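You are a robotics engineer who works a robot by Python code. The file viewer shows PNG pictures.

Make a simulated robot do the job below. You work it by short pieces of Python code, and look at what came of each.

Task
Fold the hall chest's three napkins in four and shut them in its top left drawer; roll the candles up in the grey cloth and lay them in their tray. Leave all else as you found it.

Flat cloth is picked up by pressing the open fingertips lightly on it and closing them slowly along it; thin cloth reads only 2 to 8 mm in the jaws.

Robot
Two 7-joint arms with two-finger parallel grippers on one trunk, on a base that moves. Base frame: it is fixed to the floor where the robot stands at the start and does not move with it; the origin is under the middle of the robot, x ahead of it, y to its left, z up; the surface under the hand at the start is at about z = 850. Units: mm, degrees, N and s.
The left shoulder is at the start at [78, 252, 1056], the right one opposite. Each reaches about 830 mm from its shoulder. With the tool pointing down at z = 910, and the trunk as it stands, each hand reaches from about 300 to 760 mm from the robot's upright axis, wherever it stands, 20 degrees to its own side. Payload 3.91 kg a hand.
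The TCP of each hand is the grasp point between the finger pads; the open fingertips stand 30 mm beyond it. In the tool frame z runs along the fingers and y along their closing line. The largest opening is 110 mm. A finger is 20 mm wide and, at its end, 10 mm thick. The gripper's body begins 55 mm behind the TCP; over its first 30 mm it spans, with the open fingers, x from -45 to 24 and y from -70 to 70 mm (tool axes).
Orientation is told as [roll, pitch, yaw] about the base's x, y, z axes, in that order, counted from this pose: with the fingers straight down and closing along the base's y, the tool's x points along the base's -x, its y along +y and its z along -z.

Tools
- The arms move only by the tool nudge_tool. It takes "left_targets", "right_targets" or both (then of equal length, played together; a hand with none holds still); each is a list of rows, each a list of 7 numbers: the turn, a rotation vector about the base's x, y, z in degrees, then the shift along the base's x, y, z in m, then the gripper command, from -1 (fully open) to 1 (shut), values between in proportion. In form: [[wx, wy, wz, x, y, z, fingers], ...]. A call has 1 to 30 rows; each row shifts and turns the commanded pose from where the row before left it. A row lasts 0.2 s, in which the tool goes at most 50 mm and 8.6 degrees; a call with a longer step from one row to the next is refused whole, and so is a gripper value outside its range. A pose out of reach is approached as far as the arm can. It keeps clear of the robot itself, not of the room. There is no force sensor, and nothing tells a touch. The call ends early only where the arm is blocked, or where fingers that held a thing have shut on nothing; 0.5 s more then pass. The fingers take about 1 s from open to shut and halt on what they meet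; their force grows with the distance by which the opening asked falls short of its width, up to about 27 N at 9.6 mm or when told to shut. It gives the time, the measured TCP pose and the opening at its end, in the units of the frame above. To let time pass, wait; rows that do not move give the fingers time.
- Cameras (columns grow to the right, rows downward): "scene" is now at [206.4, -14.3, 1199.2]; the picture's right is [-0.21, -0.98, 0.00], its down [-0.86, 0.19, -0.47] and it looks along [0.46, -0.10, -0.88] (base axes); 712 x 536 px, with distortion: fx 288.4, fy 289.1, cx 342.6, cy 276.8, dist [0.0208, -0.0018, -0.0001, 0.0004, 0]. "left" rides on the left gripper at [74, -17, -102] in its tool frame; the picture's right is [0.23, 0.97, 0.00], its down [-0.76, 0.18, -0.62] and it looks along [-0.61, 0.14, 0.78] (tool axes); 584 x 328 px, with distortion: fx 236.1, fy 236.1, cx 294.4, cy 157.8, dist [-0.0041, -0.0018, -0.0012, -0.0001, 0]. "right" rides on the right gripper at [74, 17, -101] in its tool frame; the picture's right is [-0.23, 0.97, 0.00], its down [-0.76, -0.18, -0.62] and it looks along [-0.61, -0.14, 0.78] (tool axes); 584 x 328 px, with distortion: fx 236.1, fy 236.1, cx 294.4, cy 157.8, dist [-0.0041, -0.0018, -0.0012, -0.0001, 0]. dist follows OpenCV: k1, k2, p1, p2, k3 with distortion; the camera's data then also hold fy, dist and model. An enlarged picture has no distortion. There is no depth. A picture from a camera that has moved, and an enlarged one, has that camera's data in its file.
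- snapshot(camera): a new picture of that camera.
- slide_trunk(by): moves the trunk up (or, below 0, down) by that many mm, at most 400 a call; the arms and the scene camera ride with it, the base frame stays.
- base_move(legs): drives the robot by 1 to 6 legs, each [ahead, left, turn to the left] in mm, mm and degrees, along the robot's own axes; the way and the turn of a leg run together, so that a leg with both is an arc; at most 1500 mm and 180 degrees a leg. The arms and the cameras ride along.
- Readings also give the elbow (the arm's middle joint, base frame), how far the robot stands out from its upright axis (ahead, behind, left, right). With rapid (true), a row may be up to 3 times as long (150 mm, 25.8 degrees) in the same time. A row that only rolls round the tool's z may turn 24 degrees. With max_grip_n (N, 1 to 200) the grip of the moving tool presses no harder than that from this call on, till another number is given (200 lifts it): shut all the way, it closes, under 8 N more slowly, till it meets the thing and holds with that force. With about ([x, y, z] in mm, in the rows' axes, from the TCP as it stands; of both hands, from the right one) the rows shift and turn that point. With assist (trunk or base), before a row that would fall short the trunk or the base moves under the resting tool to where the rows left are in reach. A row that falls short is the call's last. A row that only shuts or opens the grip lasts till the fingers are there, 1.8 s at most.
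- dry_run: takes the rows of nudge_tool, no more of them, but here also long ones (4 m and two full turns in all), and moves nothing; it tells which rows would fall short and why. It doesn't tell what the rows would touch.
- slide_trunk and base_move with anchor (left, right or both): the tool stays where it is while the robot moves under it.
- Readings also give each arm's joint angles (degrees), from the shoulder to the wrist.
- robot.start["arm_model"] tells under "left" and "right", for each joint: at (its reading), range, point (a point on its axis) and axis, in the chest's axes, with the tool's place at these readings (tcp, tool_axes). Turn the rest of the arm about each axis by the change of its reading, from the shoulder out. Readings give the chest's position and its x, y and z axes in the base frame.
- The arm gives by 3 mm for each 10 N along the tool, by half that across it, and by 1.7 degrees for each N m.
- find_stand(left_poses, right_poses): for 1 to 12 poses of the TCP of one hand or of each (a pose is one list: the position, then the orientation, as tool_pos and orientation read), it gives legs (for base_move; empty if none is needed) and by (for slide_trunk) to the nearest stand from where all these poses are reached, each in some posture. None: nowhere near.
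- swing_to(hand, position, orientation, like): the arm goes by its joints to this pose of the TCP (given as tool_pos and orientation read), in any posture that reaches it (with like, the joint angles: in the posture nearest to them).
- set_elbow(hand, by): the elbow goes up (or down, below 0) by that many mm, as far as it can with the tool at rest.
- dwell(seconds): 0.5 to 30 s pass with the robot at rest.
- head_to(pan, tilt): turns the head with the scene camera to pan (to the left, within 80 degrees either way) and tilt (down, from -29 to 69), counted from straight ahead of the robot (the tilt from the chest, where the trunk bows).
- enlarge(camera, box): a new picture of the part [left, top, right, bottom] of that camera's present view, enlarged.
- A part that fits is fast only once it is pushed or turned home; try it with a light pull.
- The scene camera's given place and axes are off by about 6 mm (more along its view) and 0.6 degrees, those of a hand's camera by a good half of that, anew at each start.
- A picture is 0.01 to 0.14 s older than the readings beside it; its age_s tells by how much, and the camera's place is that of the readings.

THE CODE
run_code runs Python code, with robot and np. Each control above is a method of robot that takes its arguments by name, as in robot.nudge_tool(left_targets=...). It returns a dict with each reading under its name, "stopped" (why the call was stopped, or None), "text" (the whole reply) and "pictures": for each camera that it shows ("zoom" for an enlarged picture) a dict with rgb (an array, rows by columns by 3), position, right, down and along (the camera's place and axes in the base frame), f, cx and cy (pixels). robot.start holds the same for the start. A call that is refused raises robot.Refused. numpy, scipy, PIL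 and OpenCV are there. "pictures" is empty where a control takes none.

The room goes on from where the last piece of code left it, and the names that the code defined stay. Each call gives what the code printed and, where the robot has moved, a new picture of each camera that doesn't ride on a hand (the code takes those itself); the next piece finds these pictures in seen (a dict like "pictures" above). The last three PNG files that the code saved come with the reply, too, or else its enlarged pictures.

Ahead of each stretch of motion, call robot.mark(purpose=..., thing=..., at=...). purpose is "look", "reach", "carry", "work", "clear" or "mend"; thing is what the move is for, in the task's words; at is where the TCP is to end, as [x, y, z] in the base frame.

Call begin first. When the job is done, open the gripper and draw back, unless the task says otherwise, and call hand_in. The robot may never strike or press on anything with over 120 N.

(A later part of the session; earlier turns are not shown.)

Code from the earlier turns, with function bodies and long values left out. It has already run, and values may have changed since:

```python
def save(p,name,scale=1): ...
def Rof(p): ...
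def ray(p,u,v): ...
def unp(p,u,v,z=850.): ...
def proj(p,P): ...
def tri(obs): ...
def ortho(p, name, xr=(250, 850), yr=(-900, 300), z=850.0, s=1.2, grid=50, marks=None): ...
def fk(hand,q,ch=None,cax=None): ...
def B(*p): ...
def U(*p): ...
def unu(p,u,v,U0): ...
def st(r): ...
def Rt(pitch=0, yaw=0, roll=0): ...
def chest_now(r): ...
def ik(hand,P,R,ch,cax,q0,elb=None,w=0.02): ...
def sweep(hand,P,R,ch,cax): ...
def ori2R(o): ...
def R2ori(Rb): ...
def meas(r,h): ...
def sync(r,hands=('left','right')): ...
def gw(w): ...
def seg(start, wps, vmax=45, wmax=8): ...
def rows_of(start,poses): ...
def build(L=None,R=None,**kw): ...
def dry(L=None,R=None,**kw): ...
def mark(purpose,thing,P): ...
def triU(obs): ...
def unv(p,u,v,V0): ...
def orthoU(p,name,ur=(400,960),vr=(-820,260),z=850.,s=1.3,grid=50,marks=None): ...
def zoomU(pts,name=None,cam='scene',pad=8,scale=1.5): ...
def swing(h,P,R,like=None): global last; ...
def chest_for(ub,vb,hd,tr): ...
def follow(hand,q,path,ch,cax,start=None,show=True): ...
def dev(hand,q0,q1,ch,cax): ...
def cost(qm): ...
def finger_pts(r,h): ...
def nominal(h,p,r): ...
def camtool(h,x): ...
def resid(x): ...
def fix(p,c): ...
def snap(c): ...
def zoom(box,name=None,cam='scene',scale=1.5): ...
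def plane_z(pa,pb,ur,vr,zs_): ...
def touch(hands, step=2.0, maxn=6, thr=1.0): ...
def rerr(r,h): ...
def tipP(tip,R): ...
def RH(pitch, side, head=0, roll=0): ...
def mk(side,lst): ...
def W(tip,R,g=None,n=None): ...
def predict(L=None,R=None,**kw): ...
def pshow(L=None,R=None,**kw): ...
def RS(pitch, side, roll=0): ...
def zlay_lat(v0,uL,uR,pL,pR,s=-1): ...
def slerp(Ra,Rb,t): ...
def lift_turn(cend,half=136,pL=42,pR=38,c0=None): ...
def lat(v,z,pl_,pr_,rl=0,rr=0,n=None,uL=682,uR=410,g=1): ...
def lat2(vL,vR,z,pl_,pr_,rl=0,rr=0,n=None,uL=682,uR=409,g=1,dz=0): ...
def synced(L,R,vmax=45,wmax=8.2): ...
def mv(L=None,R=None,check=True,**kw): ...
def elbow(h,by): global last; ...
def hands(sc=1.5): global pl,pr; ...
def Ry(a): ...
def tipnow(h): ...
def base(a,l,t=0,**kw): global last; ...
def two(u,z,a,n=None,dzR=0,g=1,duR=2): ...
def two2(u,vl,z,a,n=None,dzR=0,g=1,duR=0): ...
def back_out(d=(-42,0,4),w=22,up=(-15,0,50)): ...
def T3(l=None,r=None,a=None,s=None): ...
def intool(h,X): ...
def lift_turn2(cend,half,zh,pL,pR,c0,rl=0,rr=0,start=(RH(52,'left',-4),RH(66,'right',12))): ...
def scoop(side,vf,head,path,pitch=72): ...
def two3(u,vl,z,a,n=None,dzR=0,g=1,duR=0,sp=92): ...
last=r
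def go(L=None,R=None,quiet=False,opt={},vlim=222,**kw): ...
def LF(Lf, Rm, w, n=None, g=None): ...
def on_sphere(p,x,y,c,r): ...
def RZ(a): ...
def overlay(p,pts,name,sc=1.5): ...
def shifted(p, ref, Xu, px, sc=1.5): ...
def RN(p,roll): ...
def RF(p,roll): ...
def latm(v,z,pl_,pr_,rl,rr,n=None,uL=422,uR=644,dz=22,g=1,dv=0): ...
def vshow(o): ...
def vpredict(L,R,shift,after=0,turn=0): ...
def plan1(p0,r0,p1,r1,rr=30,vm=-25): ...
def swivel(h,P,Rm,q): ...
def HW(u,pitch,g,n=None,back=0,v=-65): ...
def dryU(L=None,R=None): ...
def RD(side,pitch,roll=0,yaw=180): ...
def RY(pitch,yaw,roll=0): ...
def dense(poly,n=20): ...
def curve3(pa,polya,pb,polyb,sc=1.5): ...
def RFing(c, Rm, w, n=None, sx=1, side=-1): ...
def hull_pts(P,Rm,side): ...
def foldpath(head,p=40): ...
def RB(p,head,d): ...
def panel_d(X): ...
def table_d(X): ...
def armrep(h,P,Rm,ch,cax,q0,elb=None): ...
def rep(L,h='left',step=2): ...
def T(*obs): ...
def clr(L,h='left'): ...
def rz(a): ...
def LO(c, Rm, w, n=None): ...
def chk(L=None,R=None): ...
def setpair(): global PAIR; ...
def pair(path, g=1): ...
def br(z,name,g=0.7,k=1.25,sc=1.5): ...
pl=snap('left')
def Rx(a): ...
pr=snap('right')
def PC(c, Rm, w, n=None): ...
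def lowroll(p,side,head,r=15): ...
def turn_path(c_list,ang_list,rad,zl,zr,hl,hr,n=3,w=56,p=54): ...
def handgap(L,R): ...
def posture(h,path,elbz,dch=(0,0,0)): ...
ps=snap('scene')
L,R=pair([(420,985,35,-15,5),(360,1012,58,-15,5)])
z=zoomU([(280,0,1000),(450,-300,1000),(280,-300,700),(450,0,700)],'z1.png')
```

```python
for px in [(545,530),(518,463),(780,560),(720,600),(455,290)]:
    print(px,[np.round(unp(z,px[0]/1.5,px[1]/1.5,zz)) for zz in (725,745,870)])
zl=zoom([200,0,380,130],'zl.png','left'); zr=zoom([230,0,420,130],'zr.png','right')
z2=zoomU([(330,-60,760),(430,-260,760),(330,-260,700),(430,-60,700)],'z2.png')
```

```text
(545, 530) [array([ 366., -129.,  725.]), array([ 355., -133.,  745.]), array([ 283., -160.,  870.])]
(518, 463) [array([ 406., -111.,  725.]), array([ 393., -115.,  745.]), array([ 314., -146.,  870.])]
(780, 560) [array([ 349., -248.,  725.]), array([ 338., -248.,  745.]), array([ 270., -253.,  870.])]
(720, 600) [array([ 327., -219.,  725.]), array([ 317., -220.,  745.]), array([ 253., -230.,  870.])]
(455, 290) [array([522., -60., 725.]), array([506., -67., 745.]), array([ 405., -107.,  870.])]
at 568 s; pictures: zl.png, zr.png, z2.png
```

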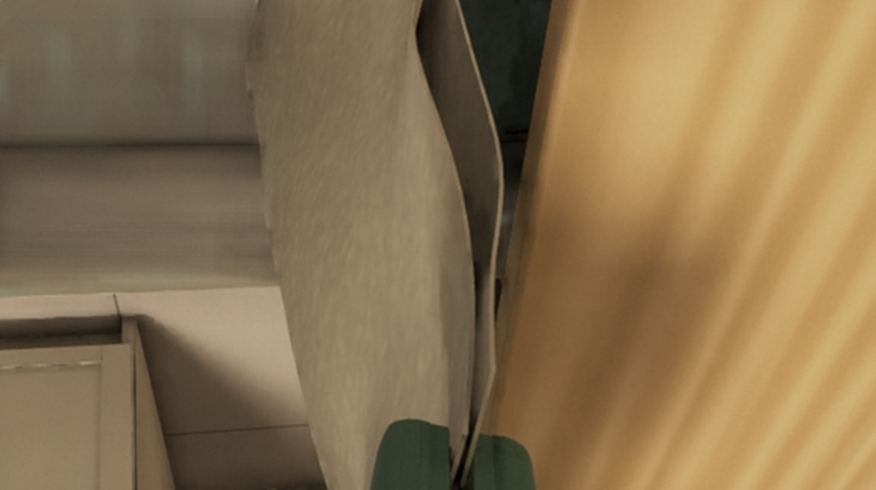

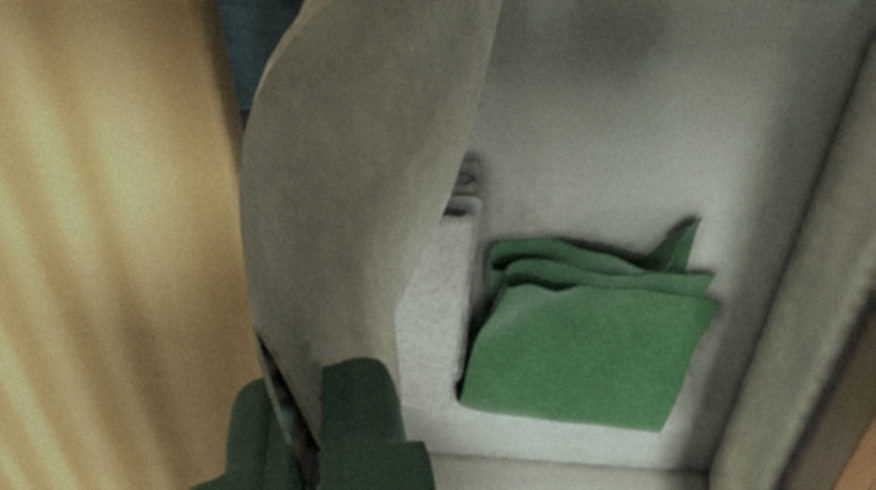

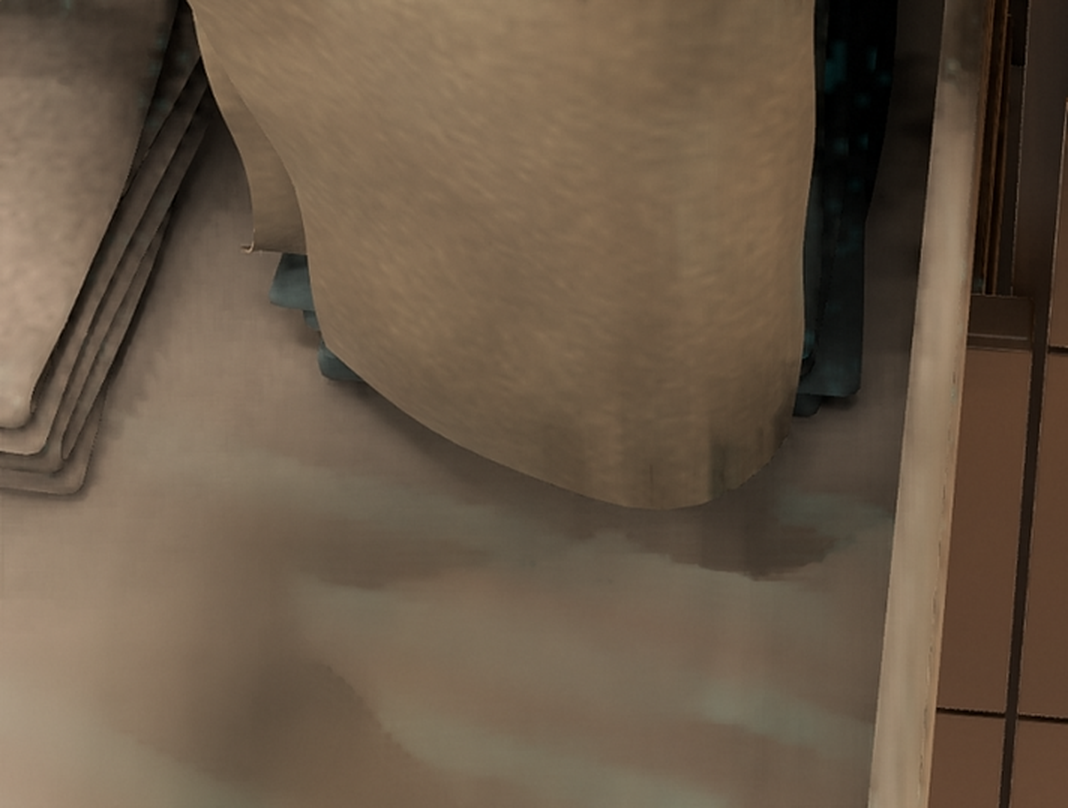

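```python
L,R=pair([(420,1014,60,-15,3),(478,998,60,-15,3),(520,965,58,-15,3),(540,940,54,-15,2)])
chk(L,R)
mark('work','beige napkin',(540,-150,960))
r=mv(L,R)
z=zoomU([(330,0,850),(600,-300,850),(330,-300,850),(600,0,850)],'z1.png')
hands()
```

```text
left err 0.0 fore-panel 334 wrist-table/panel [242. 372.] hull panel 262.0 table 140.0 low v None | elbow v 104.0 201.0 end [ 209.  104. 1158.] q2 28.0 q4 107.0 q6 -75.0 -64.0 q7 -65.0 -39.0
right err 0.0 fore-panel 357 wrist-table/panel [241. 371.] hull panel 261.0 table 139.0 low v None | elbow v -544.0 -428.0 end [ 220. -428. 1160.] q2 -13.0 q4 87.0 q6 -84.0 -65.0 q7 -61.0 -22.0
left t 570.7 at [ 533.4 -102.5  968.3] err [ 1.9 -1.1  0.9] rot err [-0.1  0.2 -0.1] w 2.4 elbow [ 209.  101. 1157.] q [ 95.  27. -81.  62.  85. -65. -66.]
right t 570.7 at [ 532.5 -204.5  966.1] err [ 0.3 -0.2 -0.5] rot err [0.1 0.1 0.1] w 2.8 elbow [ 219. -426. 1160.] q [ 96. -13. -72.  26.  71. -65. -62.]
at 572 s; pictures: scene, z1.png, l0.png, r0.png
```

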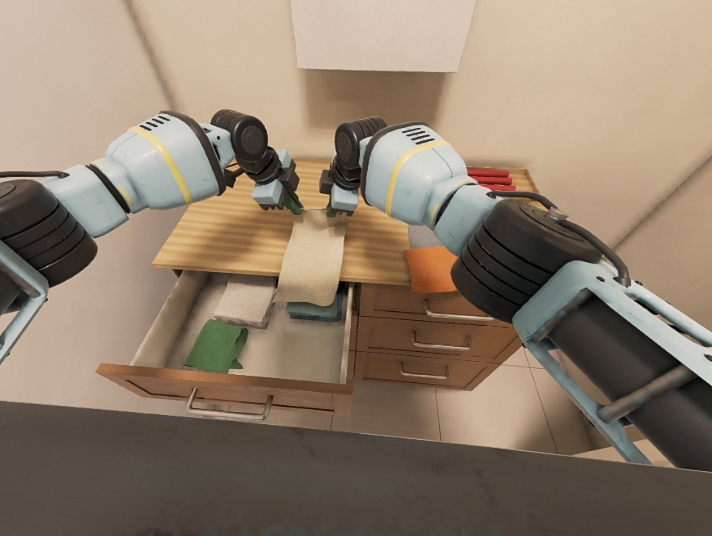

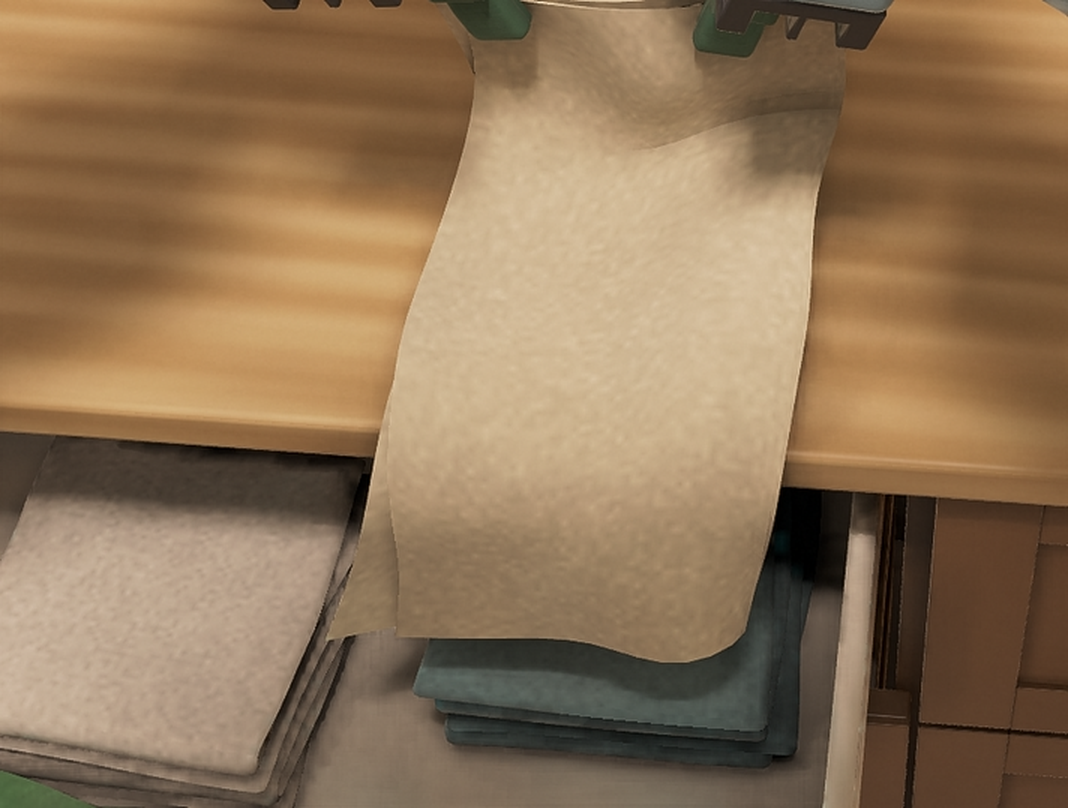

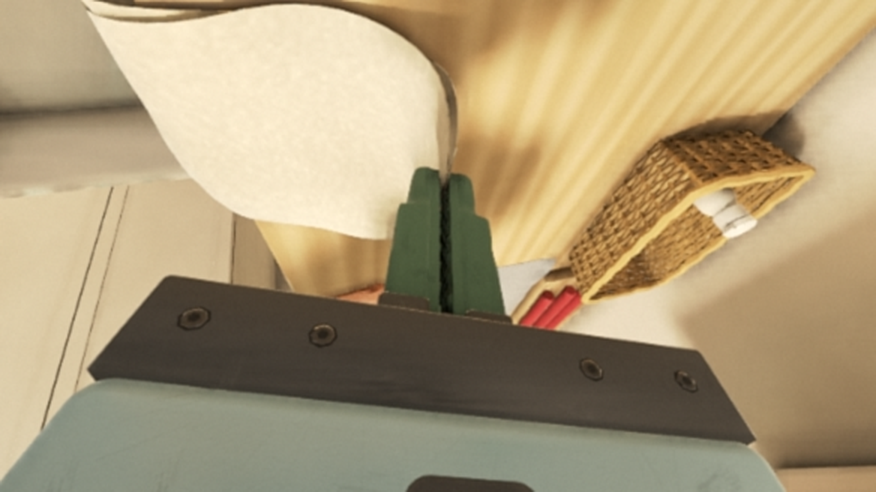

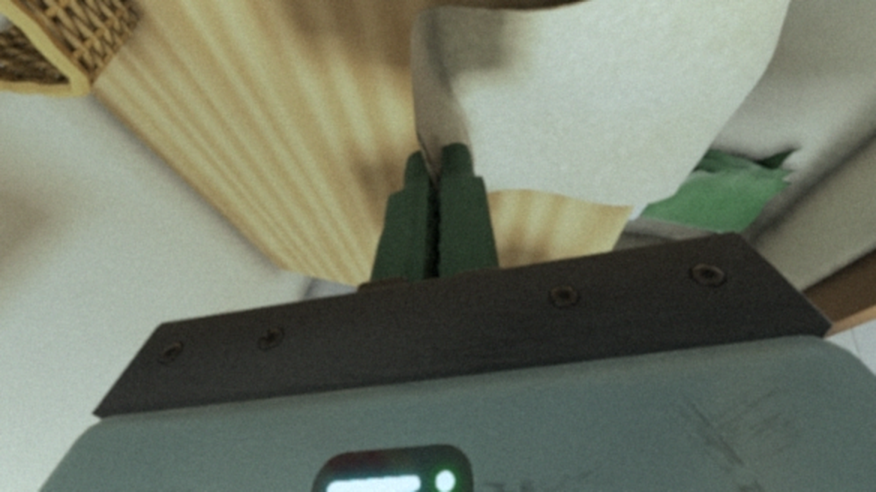

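```python
for px in [(330,640),(398,635),(745,635),(680,660)]:
    print(px,[np.round(unp(z,px[0]/1.5,px[1]/1.5,zz)) for zz in (780,800,820,840)])
print(T((z,330,640),(pl,85,2)),T((z,398,635),(pl,90,15)))
for u,zz in [(580,925),(600,925),(615,925),(600,945),(630,915)]:
    for a in [50,45,40,35,30,25,20]:
        L,R=pair([(u,zz,a,-15)]); L_,R_=synced(L,R); o=predict(L_,R_)
        if o['right']['err']<0.5 and o['right']['Q'][:,3].min()>12:
            print(u,zz,a,o['right']['Q'][-1].round(),dryU(L,R)[:60]); break
```

```text
(330, 640) [array([379., -98., 780.]), array([ 366., -104.,  800.]), array([ 353., -109.,  820.]), array([ 340., -115.,  840.])]
(398, 635) [array([ 381., -122.,  780.]), array([ 368., -127.,  800.]), array([ 355., -132.,  820.]), array([ 342., -137.,  840.])]
(745, 635) [array([ 380., -249.,  780.]), array([ 367., -250.,  800.]), array([ 354., -250.,  820.]), array([ 341., -251.,  840.])]
(680, 660) [array([ 370., -226.,  780.]), array([ 357., -227.,  800.]), array([ 344., -229.,  820.]), array([ 332., -230.,  840.])]
(array([383.4, -84.9, 803.1]), array([18.4, 18.4])) (array([ 384.9, -100. ,  798.8]), array([9.7, 9.7]))
580 925 40 [ 93. -12. -77.  27.  63. -50. -59.] every row is in reach
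600 925 35 [ 93. -17. -76.  16.  64. -43. -65.] every row is in reach
615 925 25 [ 91. -12. -82.  27.  51. -35. -51.] every row is in reach
600 945 35 [ 94. -14. -77.  24.  62. -46. -61.] every row is in reach
at 572 s; pictures: scene
```

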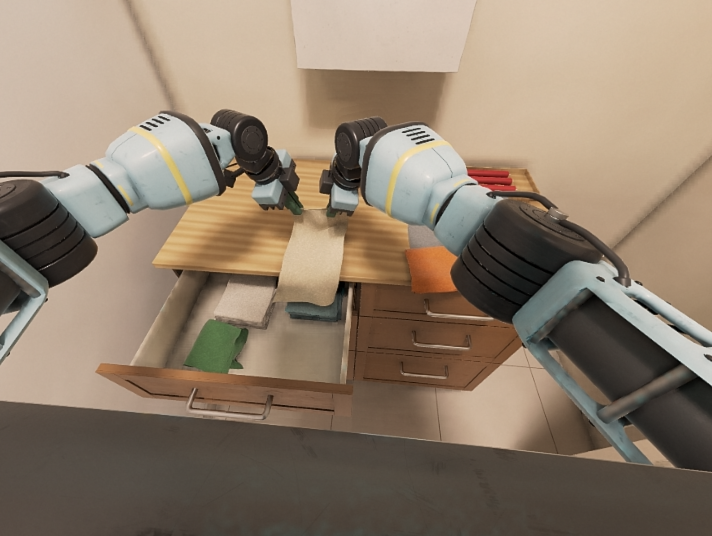

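```python
L,R=pair([(580,953,42,-15,5)])
chk(L,R)
r=mv(L,R)
z=zoomU([(330,0,850),(600,-300,850),(330,-300,850),(600,0,850)],'z1.png')
hands()
```

```text
left err 0.0 fore-panel 330 wrist-table/panel [242. 398.] hull panel 304.0 table 133.0 low v None | elbow v 103.0 104.0 end [ 208.  103. 1155.] q2 28.0 q4 63.0 q6 -63.0 -54.0 q7 -65.0 -65.0
right err 0.0 fore-panel 355 wrist-table/panel [241. 398.] hull panel 304.0 table 133.0 low v None | elbow v -428.0 -427.0 end [ 220. -427. 1160.] q2 -13.0 q4 27.0 q6 -63.0 -54.0 q7 -61.0 -61.0
left t 573.8 at [ 567.1 -102.1  979.1] err [ 1.  -0.7  1.1] rot err [ 0.1 -0.1  0.1] w 2.4 elbow [ 209.  103. 1157.] q [ 96.  27. -82.  62.  78. -54. -65.]
right t 573.8 at [ 567.5 -204.3  977.6] err [0.7 0.  0.2] rot err [-0.  0.  0.] w 2.4 elbow [ 219. -427. 1159.] q [ 96. -13. -74.  26.  65. -55. -61.]
at 574 s; pictures: scene, z1.png, l0.png, r0.png
```

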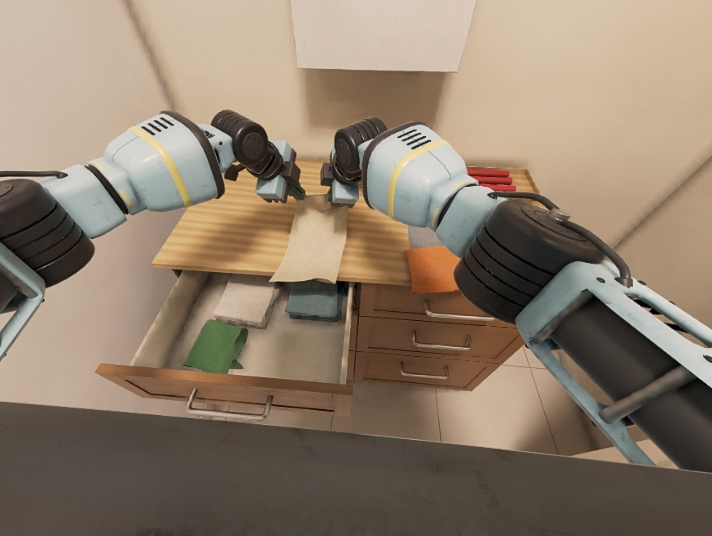

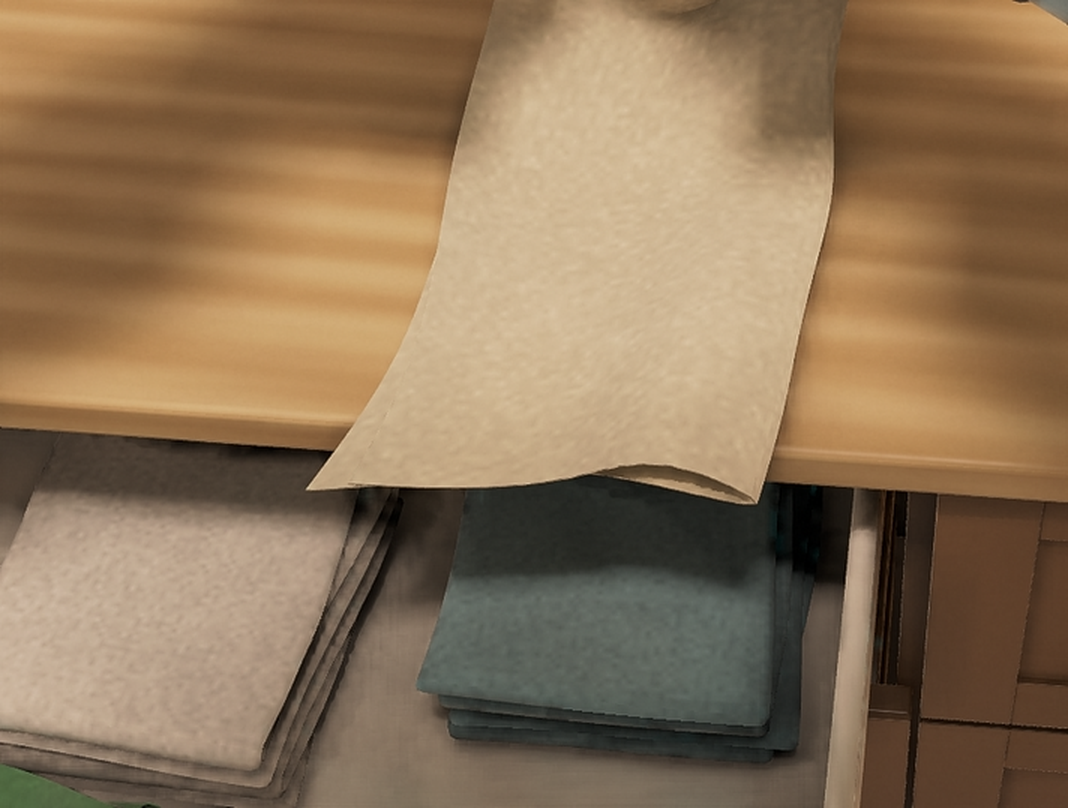

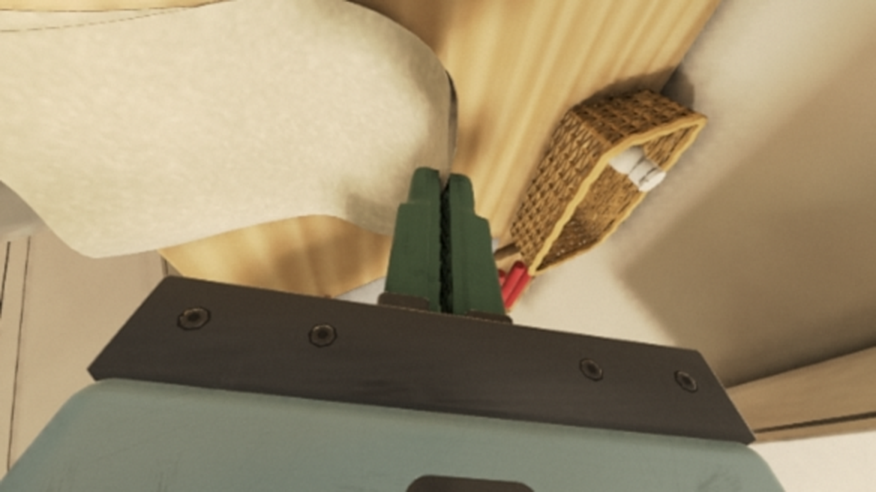

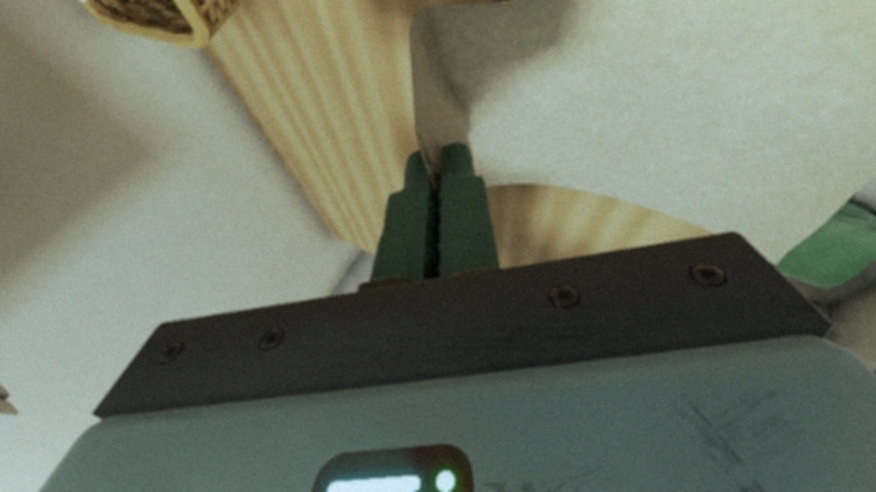

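```python
for px in [(307,490),(350,488),(757,503),(550,482),(440,250),(830,200),(350,425),(775,445)]:
    print(px,[np.round(unp(z,px[0]/1.5,px[1]/1.5,zz)) for zz in (842,850)])
print(T((z,757,503),(pl,90,257)))
o=orthoU(snap('scene'),'o.png',(340,660),(-330,0),z=850,s=2.5,grid=50)
```

```text
(307, 490) [array([399., -98., 842.]), array([ 393., -100.,  850.])]
(350, 488) [array([ 399., -112.,  842.]), array([ 393., -115.,  850.])]
(757, 503) [array([ 392., -254.,  842.]), array([ 386., -254.,  850.])]
(550, 482) [array([ 402., -182.,  842.]), array([ 396., -183.,  850.])]
(440, 250) [array([ 514., -131.,  842.]), array([ 506., -133.,  850.])]
(830, 200) [array([ 540., -281.,  842.]), array([ 532., -280.,  850.])]
(350, 425) [array([ 428., -108.,  842.]), array([ 421., -111.,  850.])]
(775, 445) [array([ 418., -260.,  842.]), array([ 412., -260.,  850.])]
(array([ 405.5, -215. ,  849.7]), array([3.4, 3.4]))
at 574 s; pictures: o.png
```

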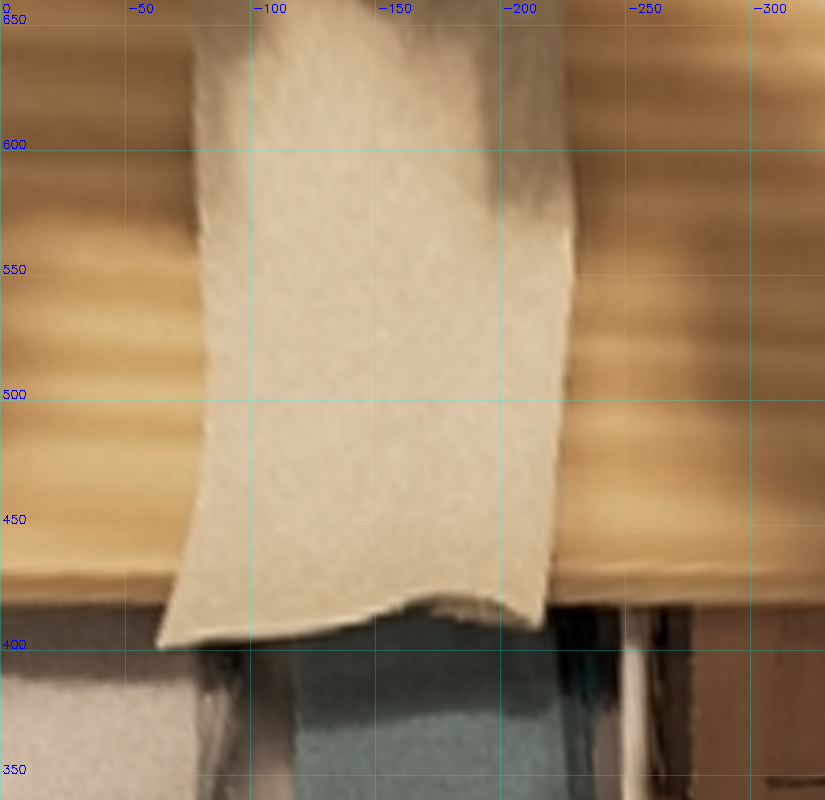

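```python
L,R=pair([(548,955,40,-11,2),(495,920,27,-5,4),(450,887,14,0,4)])
chk(L,R)
r=mv(L,R)
z=zoomU([(330,0,850),(600,-300,850),(330,-300,850),(600,0,850)],'z1.png')
hands()
```

```text
left err 0.0 fore-panel 191 wrist-table/panel [164. 189.] hull panel 123.0 table 70.0 low v None | elbow v 123.0 210.0 end [  91.  210. 1066.] q2 31.0 q4 108.0 q6 -53.0 -41.0 q7 -60.0 -19.0
right err 0.0 fore-panel 193 wrist-table/panel [163. 189.] hull panel 124.0 table 69.0 low v None | elbow v -540.0 -461.0 end [ 195. -540. 1047.] q2 -7.0 q4 85.0 q6 -61.0 -57.0 q7 -51.0 -6.0
left t 576.5 at [427.3 -87.  903.2] err [ 1.3 -0.6  0.6] rot err [ 0.1  0.1 -0.2] w 2.4 elbow [  96.  211. 1073.] q [ 70.  50. -80. 108.   8. -41. -17.]
right t 576.5 at [ 428.  -189.7  902.3] err [ 1.1 -0.4 -0. ] rot err [ 0.3  0.1 -0. ] w 2.8 elbow [ 203. -540. 1060.] q [ 80.   7. -94.  85.   4. -61.  -2.]
at 577 s; pictures: scene, z1.png, l0.png, r0.png
```

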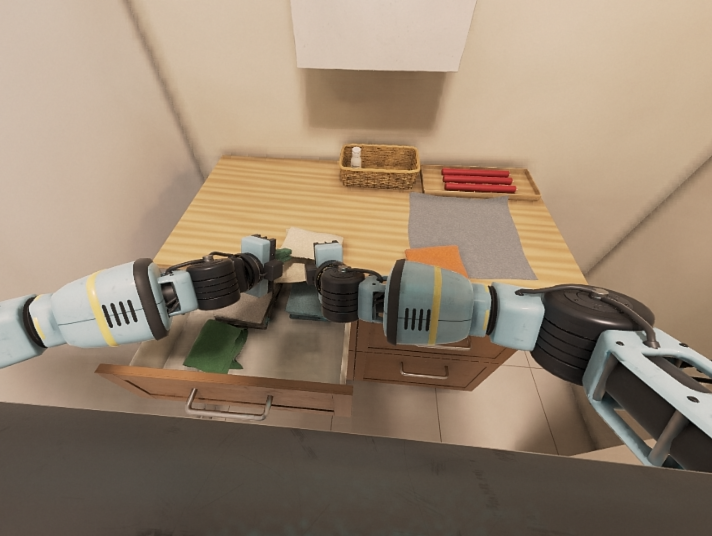

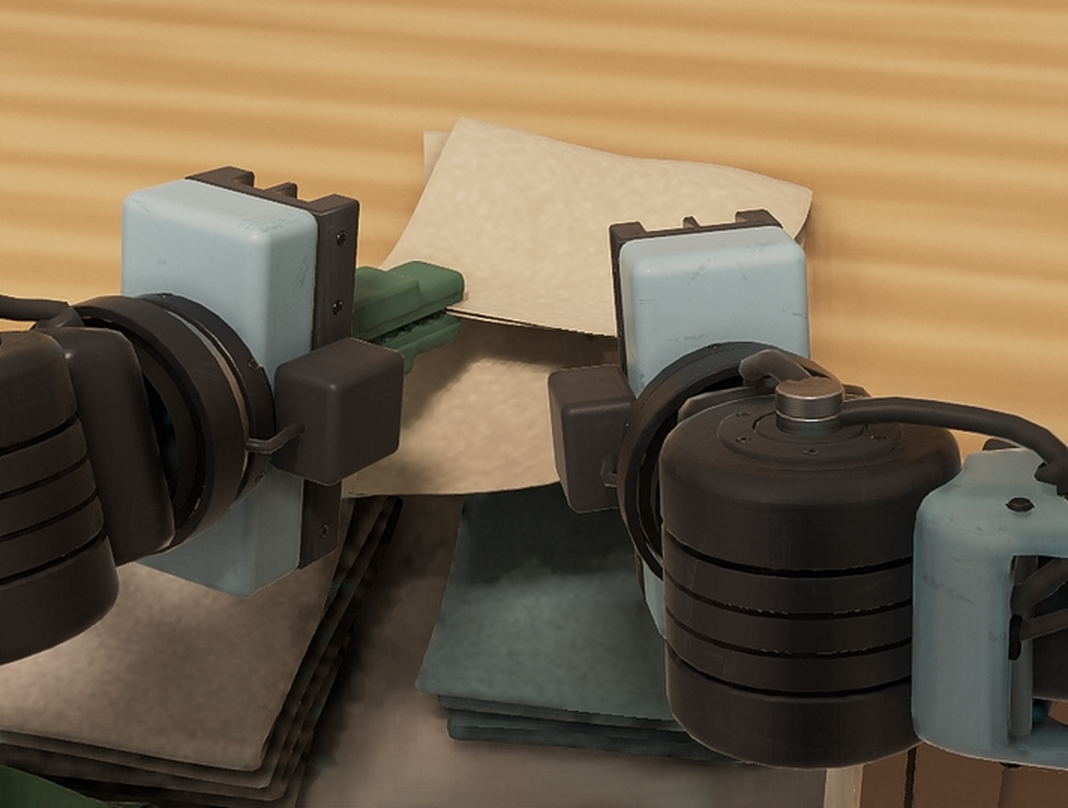

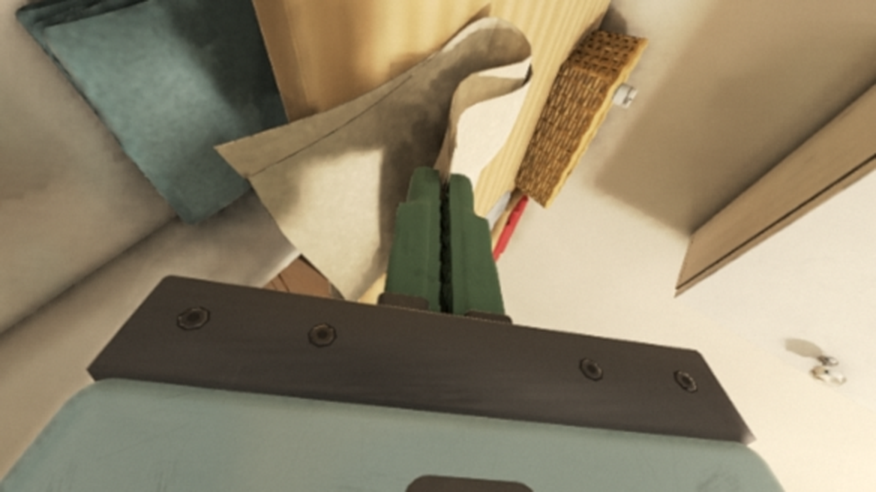

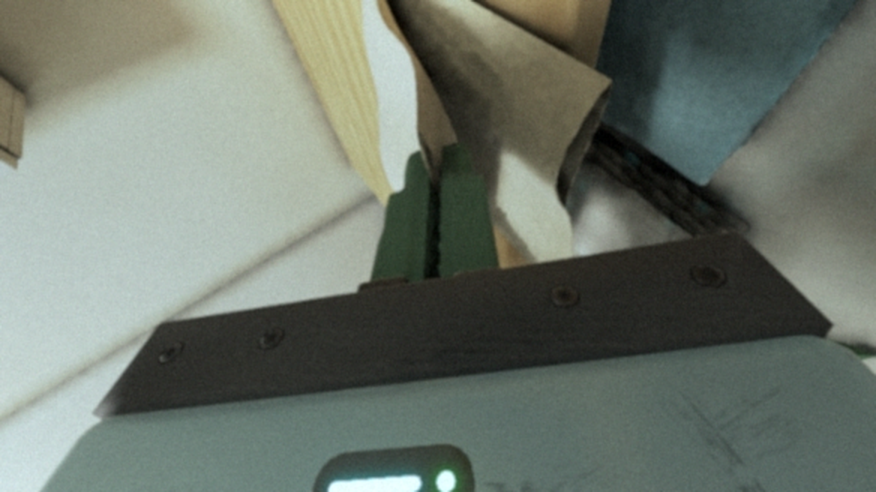

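```python
for p,x,y in [(pl,216,147),(pl,248,178),(pr,610,82),(pl,485,17)]:
    print([U(unp(p,x/1.5,y/1.5,zz)).round() for zz in (842,850,858)])
print(U(unp(z,465/1.5,315/1.5,893)).round(),U(unp(z,610/1.5,335/1.5,893)).round())
L,R=pair([(432,876,9,3,2),(417,867,5,5,2)])
chk(L,R)
r=mv(L,R)
z=zoomU([(330,0,850),(600,-300,850),(330,-300,850),(600,0,850)],'z1.png')
hands()
```

```text
[array([395., -63., 842.]), array([393., -57., 850.]), array([390., -50., 858.])]
[array([400., -80., 842.]), array([397., -72., 850.]), array([394., -64., 858.])]
[array([ 417., -215.,  842.]), array([ 412., -221.,  850.]), array([ 407., -227.,  858.])]
[array([556., -77., 842.]), array([539., -69., 850.]), array([522., -61., 858.])]
[ 447. -115.  893.] [ 442. -165.  893.]
left err 0.0 fore-panel 140 wrist-table/panel [164. 128.] hull panel 74.0 table 82.0 low v None | elbow v 213.0 217.0 end [  54.  217. 1037.] q2 51.0 q4 111.0 q6 -41.0 -40.0 q7 -14.0 -6.0
right err 0.0 fore-panel 140 wrist-table/panel [164. 129.] hull panel 75.0 table 81.0 low v None | elbow v -539.0 -536.0 end [ 186. -536. 1030.] q2 6.0 q4 88.0 q6 -66.0 -62.0 q7 -0.0 5.0
left t 577.9 at [392.5 -81.9 879.3] err [ 1.8 -0.5  0.7] rot err [ 0.1  0.  -0.3] w 2.4 elbow [  54.  217. 1037.] q [ 55.  51. -74. 111. -18. -40.  -7.]
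right t 577.9 at [ 393.4 -184.2  878.4] err [ 1.6  0.  -0.1] rot err [-0.1  0.1 -0. ] w 2.8 elbow [ 184. -536. 1028.] q [ 74.   6. -98.  87. -13. -66.   4.]
at 578 s; pictures: scene, z1.png, l0.png, r0.png
```

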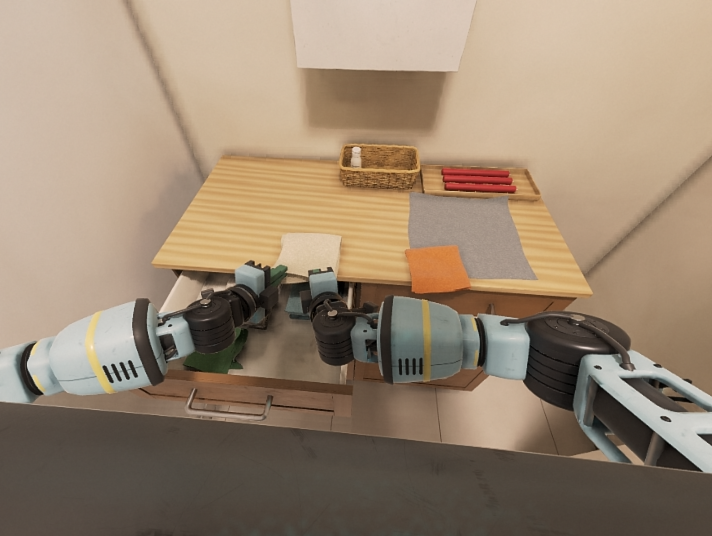

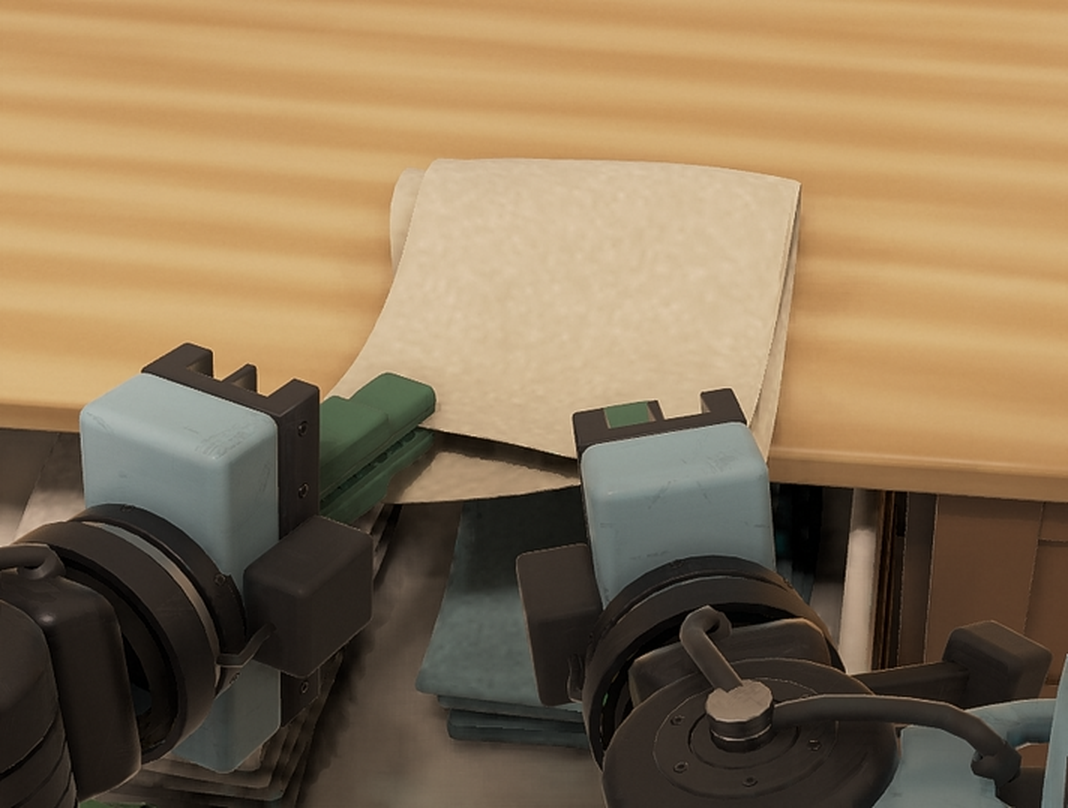

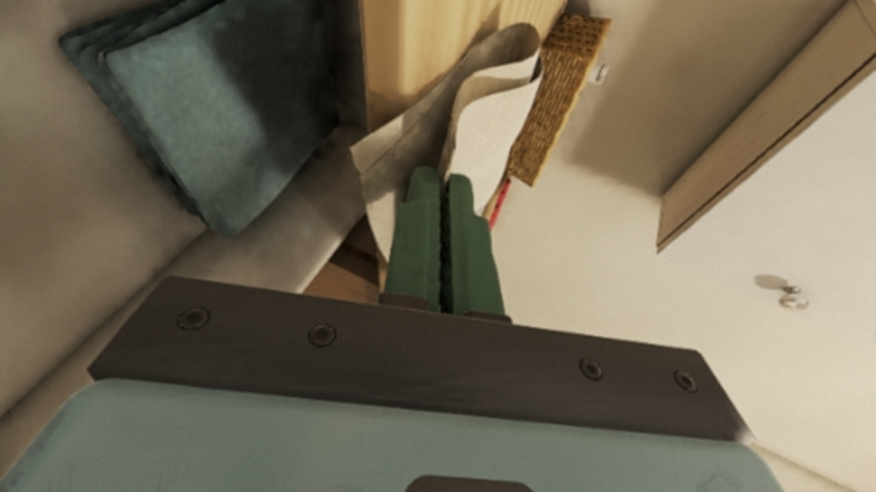

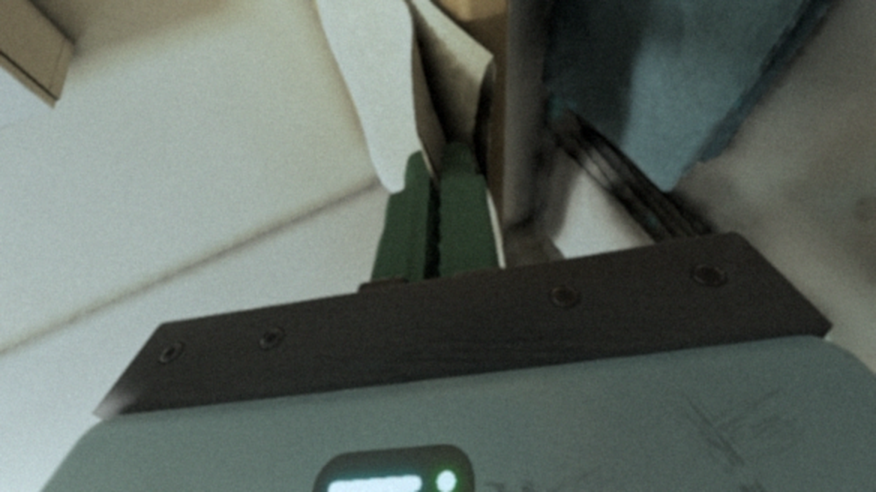

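```python
print('head',U(unp(z,435/1.5,430/1.5,868)).round(),U(unp(z,580/1.5,458/1.5,868)).round(),U(unp(z,335/1.5,395/1.5,872)).round())
print('foot',U(unp(z,385/1.5,503/1.5,846)).round(),U(unp(z,580/1.5,485/1.5,849)).round(),U(unp(z,770/1.5,455/1.5,849)).round())
print('crease',U(unp(z,435/1.5,160/1.5,870)).round(),U(unp(z,800/1.5,183/1.5,862)).round())
for p,x,y in [(pl,349,148),(pl,360,175),(pr,494,58)]:
    print([U(unp(p,x/1.5,y/1.5,zz)).round() for zz in (842,850,858)])
zl=zoom([200,60,360,200],'zl.png','left'); zr=zoom([220,0,380,150],'zr.png','right')
```

```text
head [ 416. -108.  868.] [ 409. -158.  868.] [425. -72. 872.]
foot [400. -90. 846.] [ 412. -156.  849.] [ 430. -220.  849.]
crease [544. -81. 870.] [ 552. -219.  862.]
[array([395., -63., 842.]), array([385., -52., 850.]), array([376., -40., 858.])]
[array([400., -80., 842.]), array([389., -66., 850.]), array([379., -52., 858.])]
[array([ 419., -214.,  842.]), array([ 405., -223.,  850.]), array([ 391., -232.,  858.])]
at 578 s; pictures: zl.png, zr.png
```

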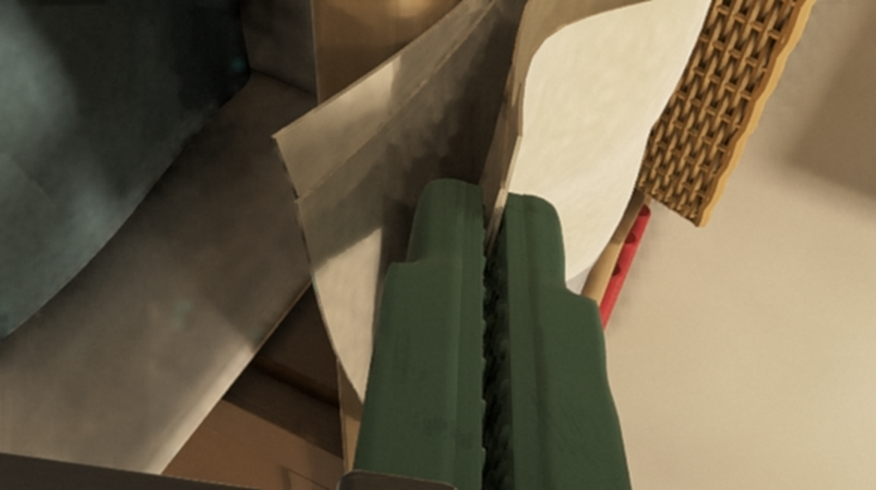

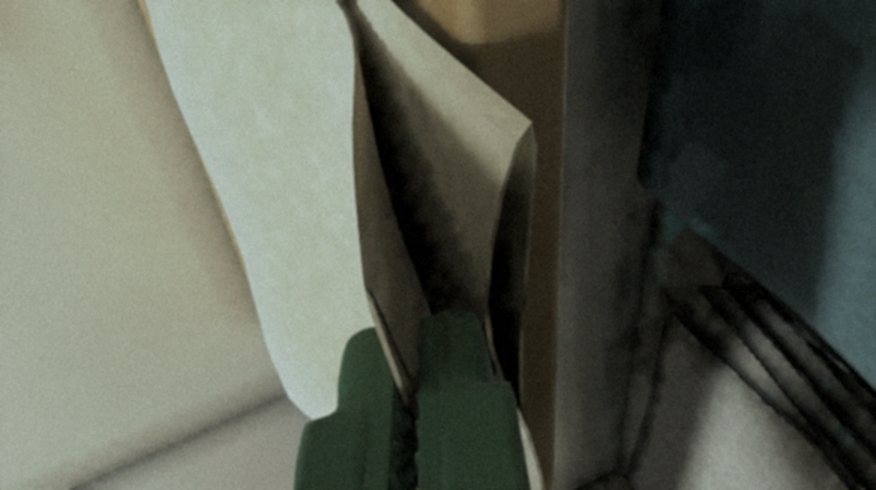

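```python
L,R=pair([(409,864,4,5,2)])
L2,R2=pair([(421,864,4,5,2)])
r=mv(L,R2)
mark('clear','beige napkin',(345,-130,875))
L,R=back_out(d=(-42,0,4),w=22,up=(-8,0,4))
chk(L,R)
r=mv(L,R)
z=zoomU([(330,0,850),(600,-300,850),(330,-300,850),(600,0,850)],'z1.png')
hands()
```

```text
left t 578.7 at [384.3 -82.4 875.5] err [ 1.7 -1.   0.4] rot err [-0.3 -0.2  0.1] w 2.4 elbow [  46.  216. 1031.] q [ 53.  51. -73. 111. -22. -40.  -4.]
right t 578.7 at [ 396.  -184.3  873.9] err [ 0.4 -0.  -1.2] rot err [-0.  -0.1 -0.1] w 2.4 elbow [ 183. -534. 1026.] q [ 74.   6. -98.  86. -15. -65.   5.]
left err 0.0 fore-panel 136 wrist-table/panel [179. 111.] hull panel 36.0 table 108.0 low v None | elbow v 218.0 235.0 end [  23.  235. 1039.] q2 51.0 q4 121.0 q6 -46.0 -40.0 q7 -5.0 -4.0
right err 0.0 fore-panel 137 wrist-table/panel [167. 115.] hull panel 42.0 table 95.0 low v None | elbow v -542.0 -535.0 end [ 177. -542. 1019.] q2 6.0 q4 96.0 q6 -74.0 -65.0 q7 4.0 5.0
Traceback (most recent call last):
  File "code315", line 7, in <module>
    r=mv(L,R)
  File "code59", line 20, in mv
    return go(L,R,**kw)
  File "code96", line 11, in go
    return go1(L,R,quiet,opt,vlim,**kw)
  File "code41", line 15, in go
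    raise RuntimeError('left elbow would reach v=%.0f; nothing moved'%o['E'][:,1].max())
RuntimeError: left elbow would reach v=235; nothing moved
at 579 s; pictures: scene
```

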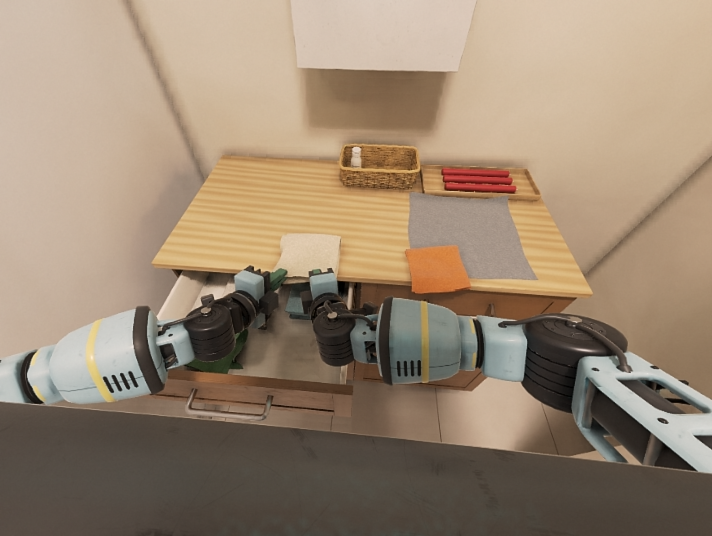

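```python
r=mv(L,R,vlim=242)
z=zoomU([(330,0,850),(600,-300,850),(330,-300,850),(600,0,850)],'z1.png')
hands()
```

```text
left t 580.6 at [335.7 -82.4 888.1] err [ 1.3 -0.6  0.5] rot err [ 0.1 -0.1  0.1] w 22.4 elbow [  25.  234. 1040.] q [ 50.  56. -74. 121. -25. -46.  -4.]
right t 580.6 at [ 348.7 -185.   886.7] err [ 1.4 -1.1 -0.8] rot err [-0.  -0.1 -0.1] w 21.7 elbow [ 178. -543. 1020.] q [ 72.   8. -99.  96. -16. -74.   4.]
at 581 s; pictures: scene, z1.png, l0.png, r0.png
```

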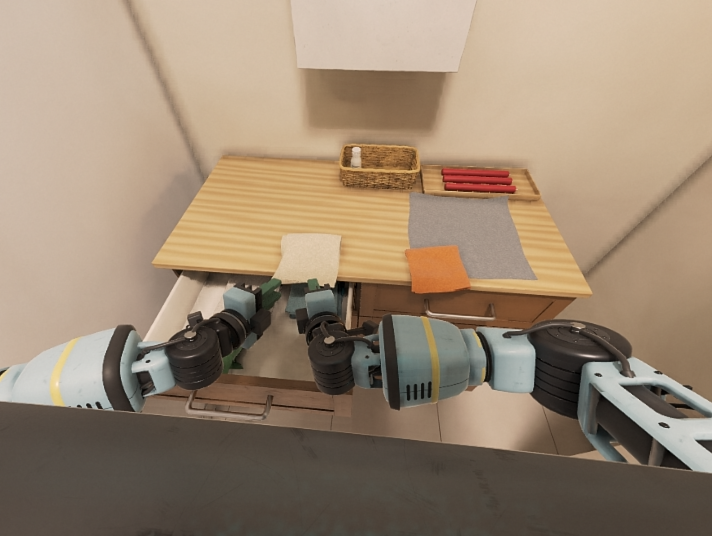

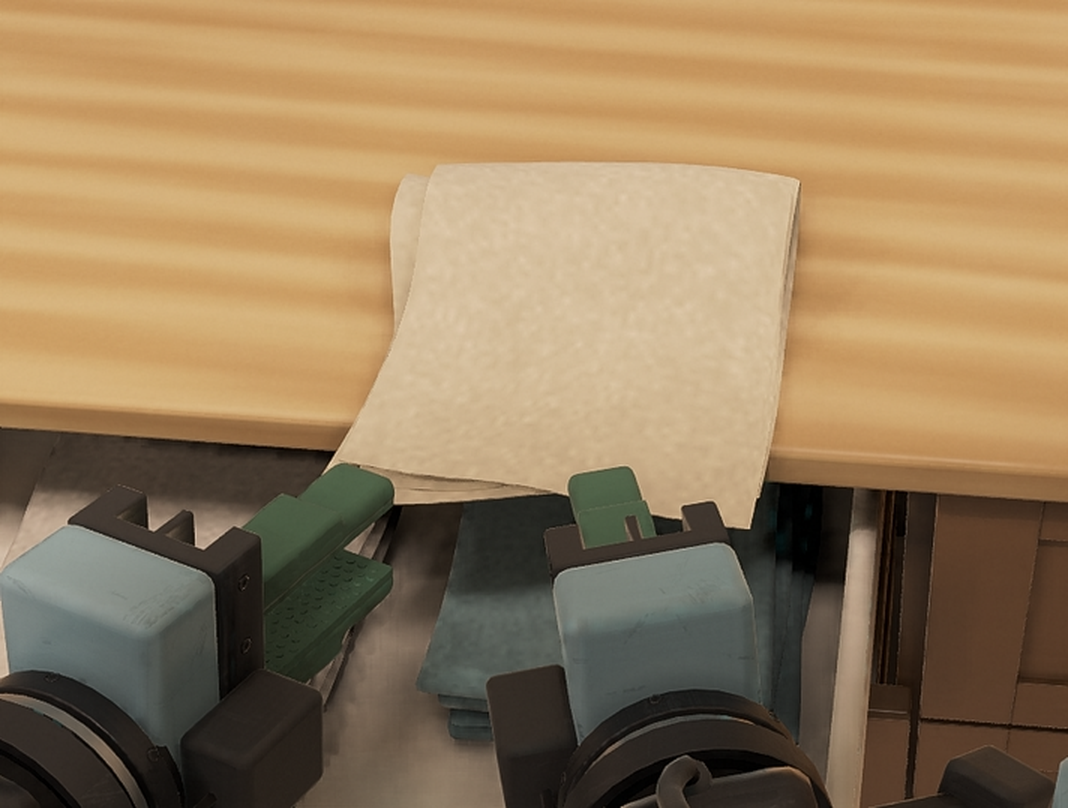

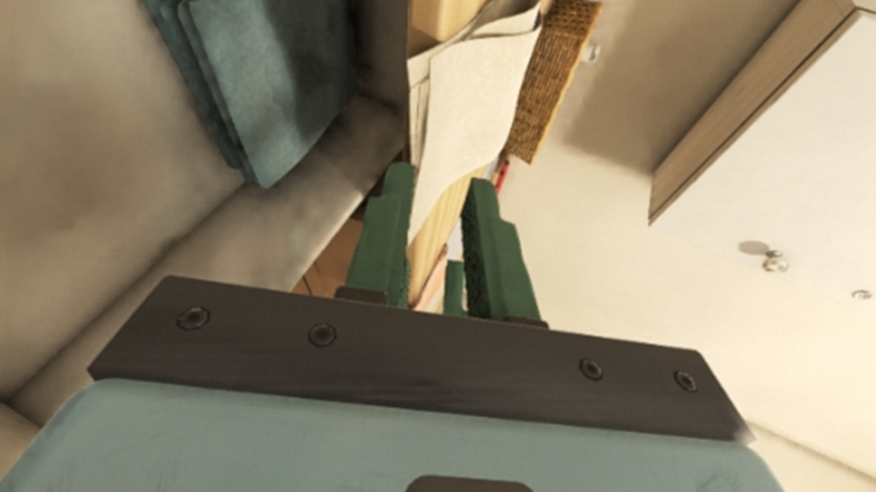

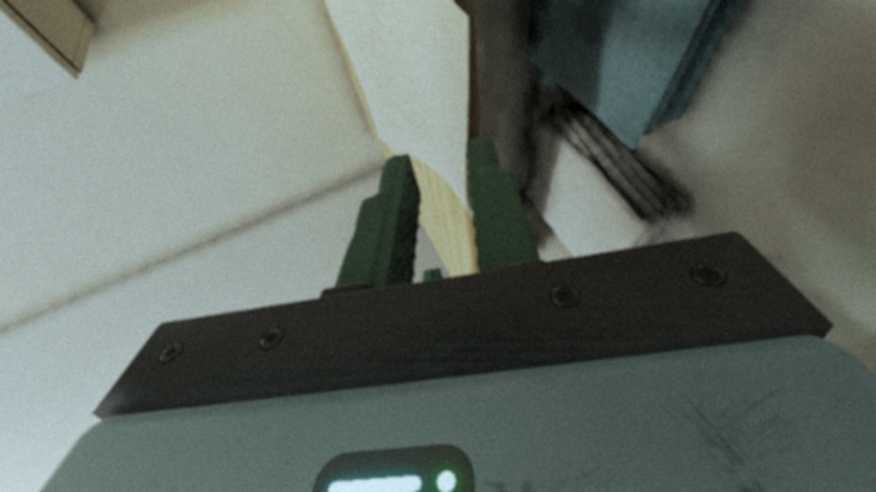

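```python
zl=zoom([240,0,380,130],'zl.png','left'); zr=zoom([250,0,380,130],'zr.png','right')
o=orthoU(snap('scene'),'o.png',(340,600),(-290,-10),z=852,s=3,grid=25)
for p,x,y,zs in [(pl,408,60,(842,846)),(pl,410,85,(842,846)),(pl,431,57,(850,856))]:
    print([U(unp(p,x/1.5,y/1.5,zz)).round() for zz in zs])
```

```text
[array([397., -64., 842.]), array([389., -59., 846.])]
[array([400., -77., 842.]), array([392., -71., 846.])]
[array([403., -62., 850.]), array([388., -54., 856.])]
at 581 s; pictures: zl.png, zr.png, o.png
```

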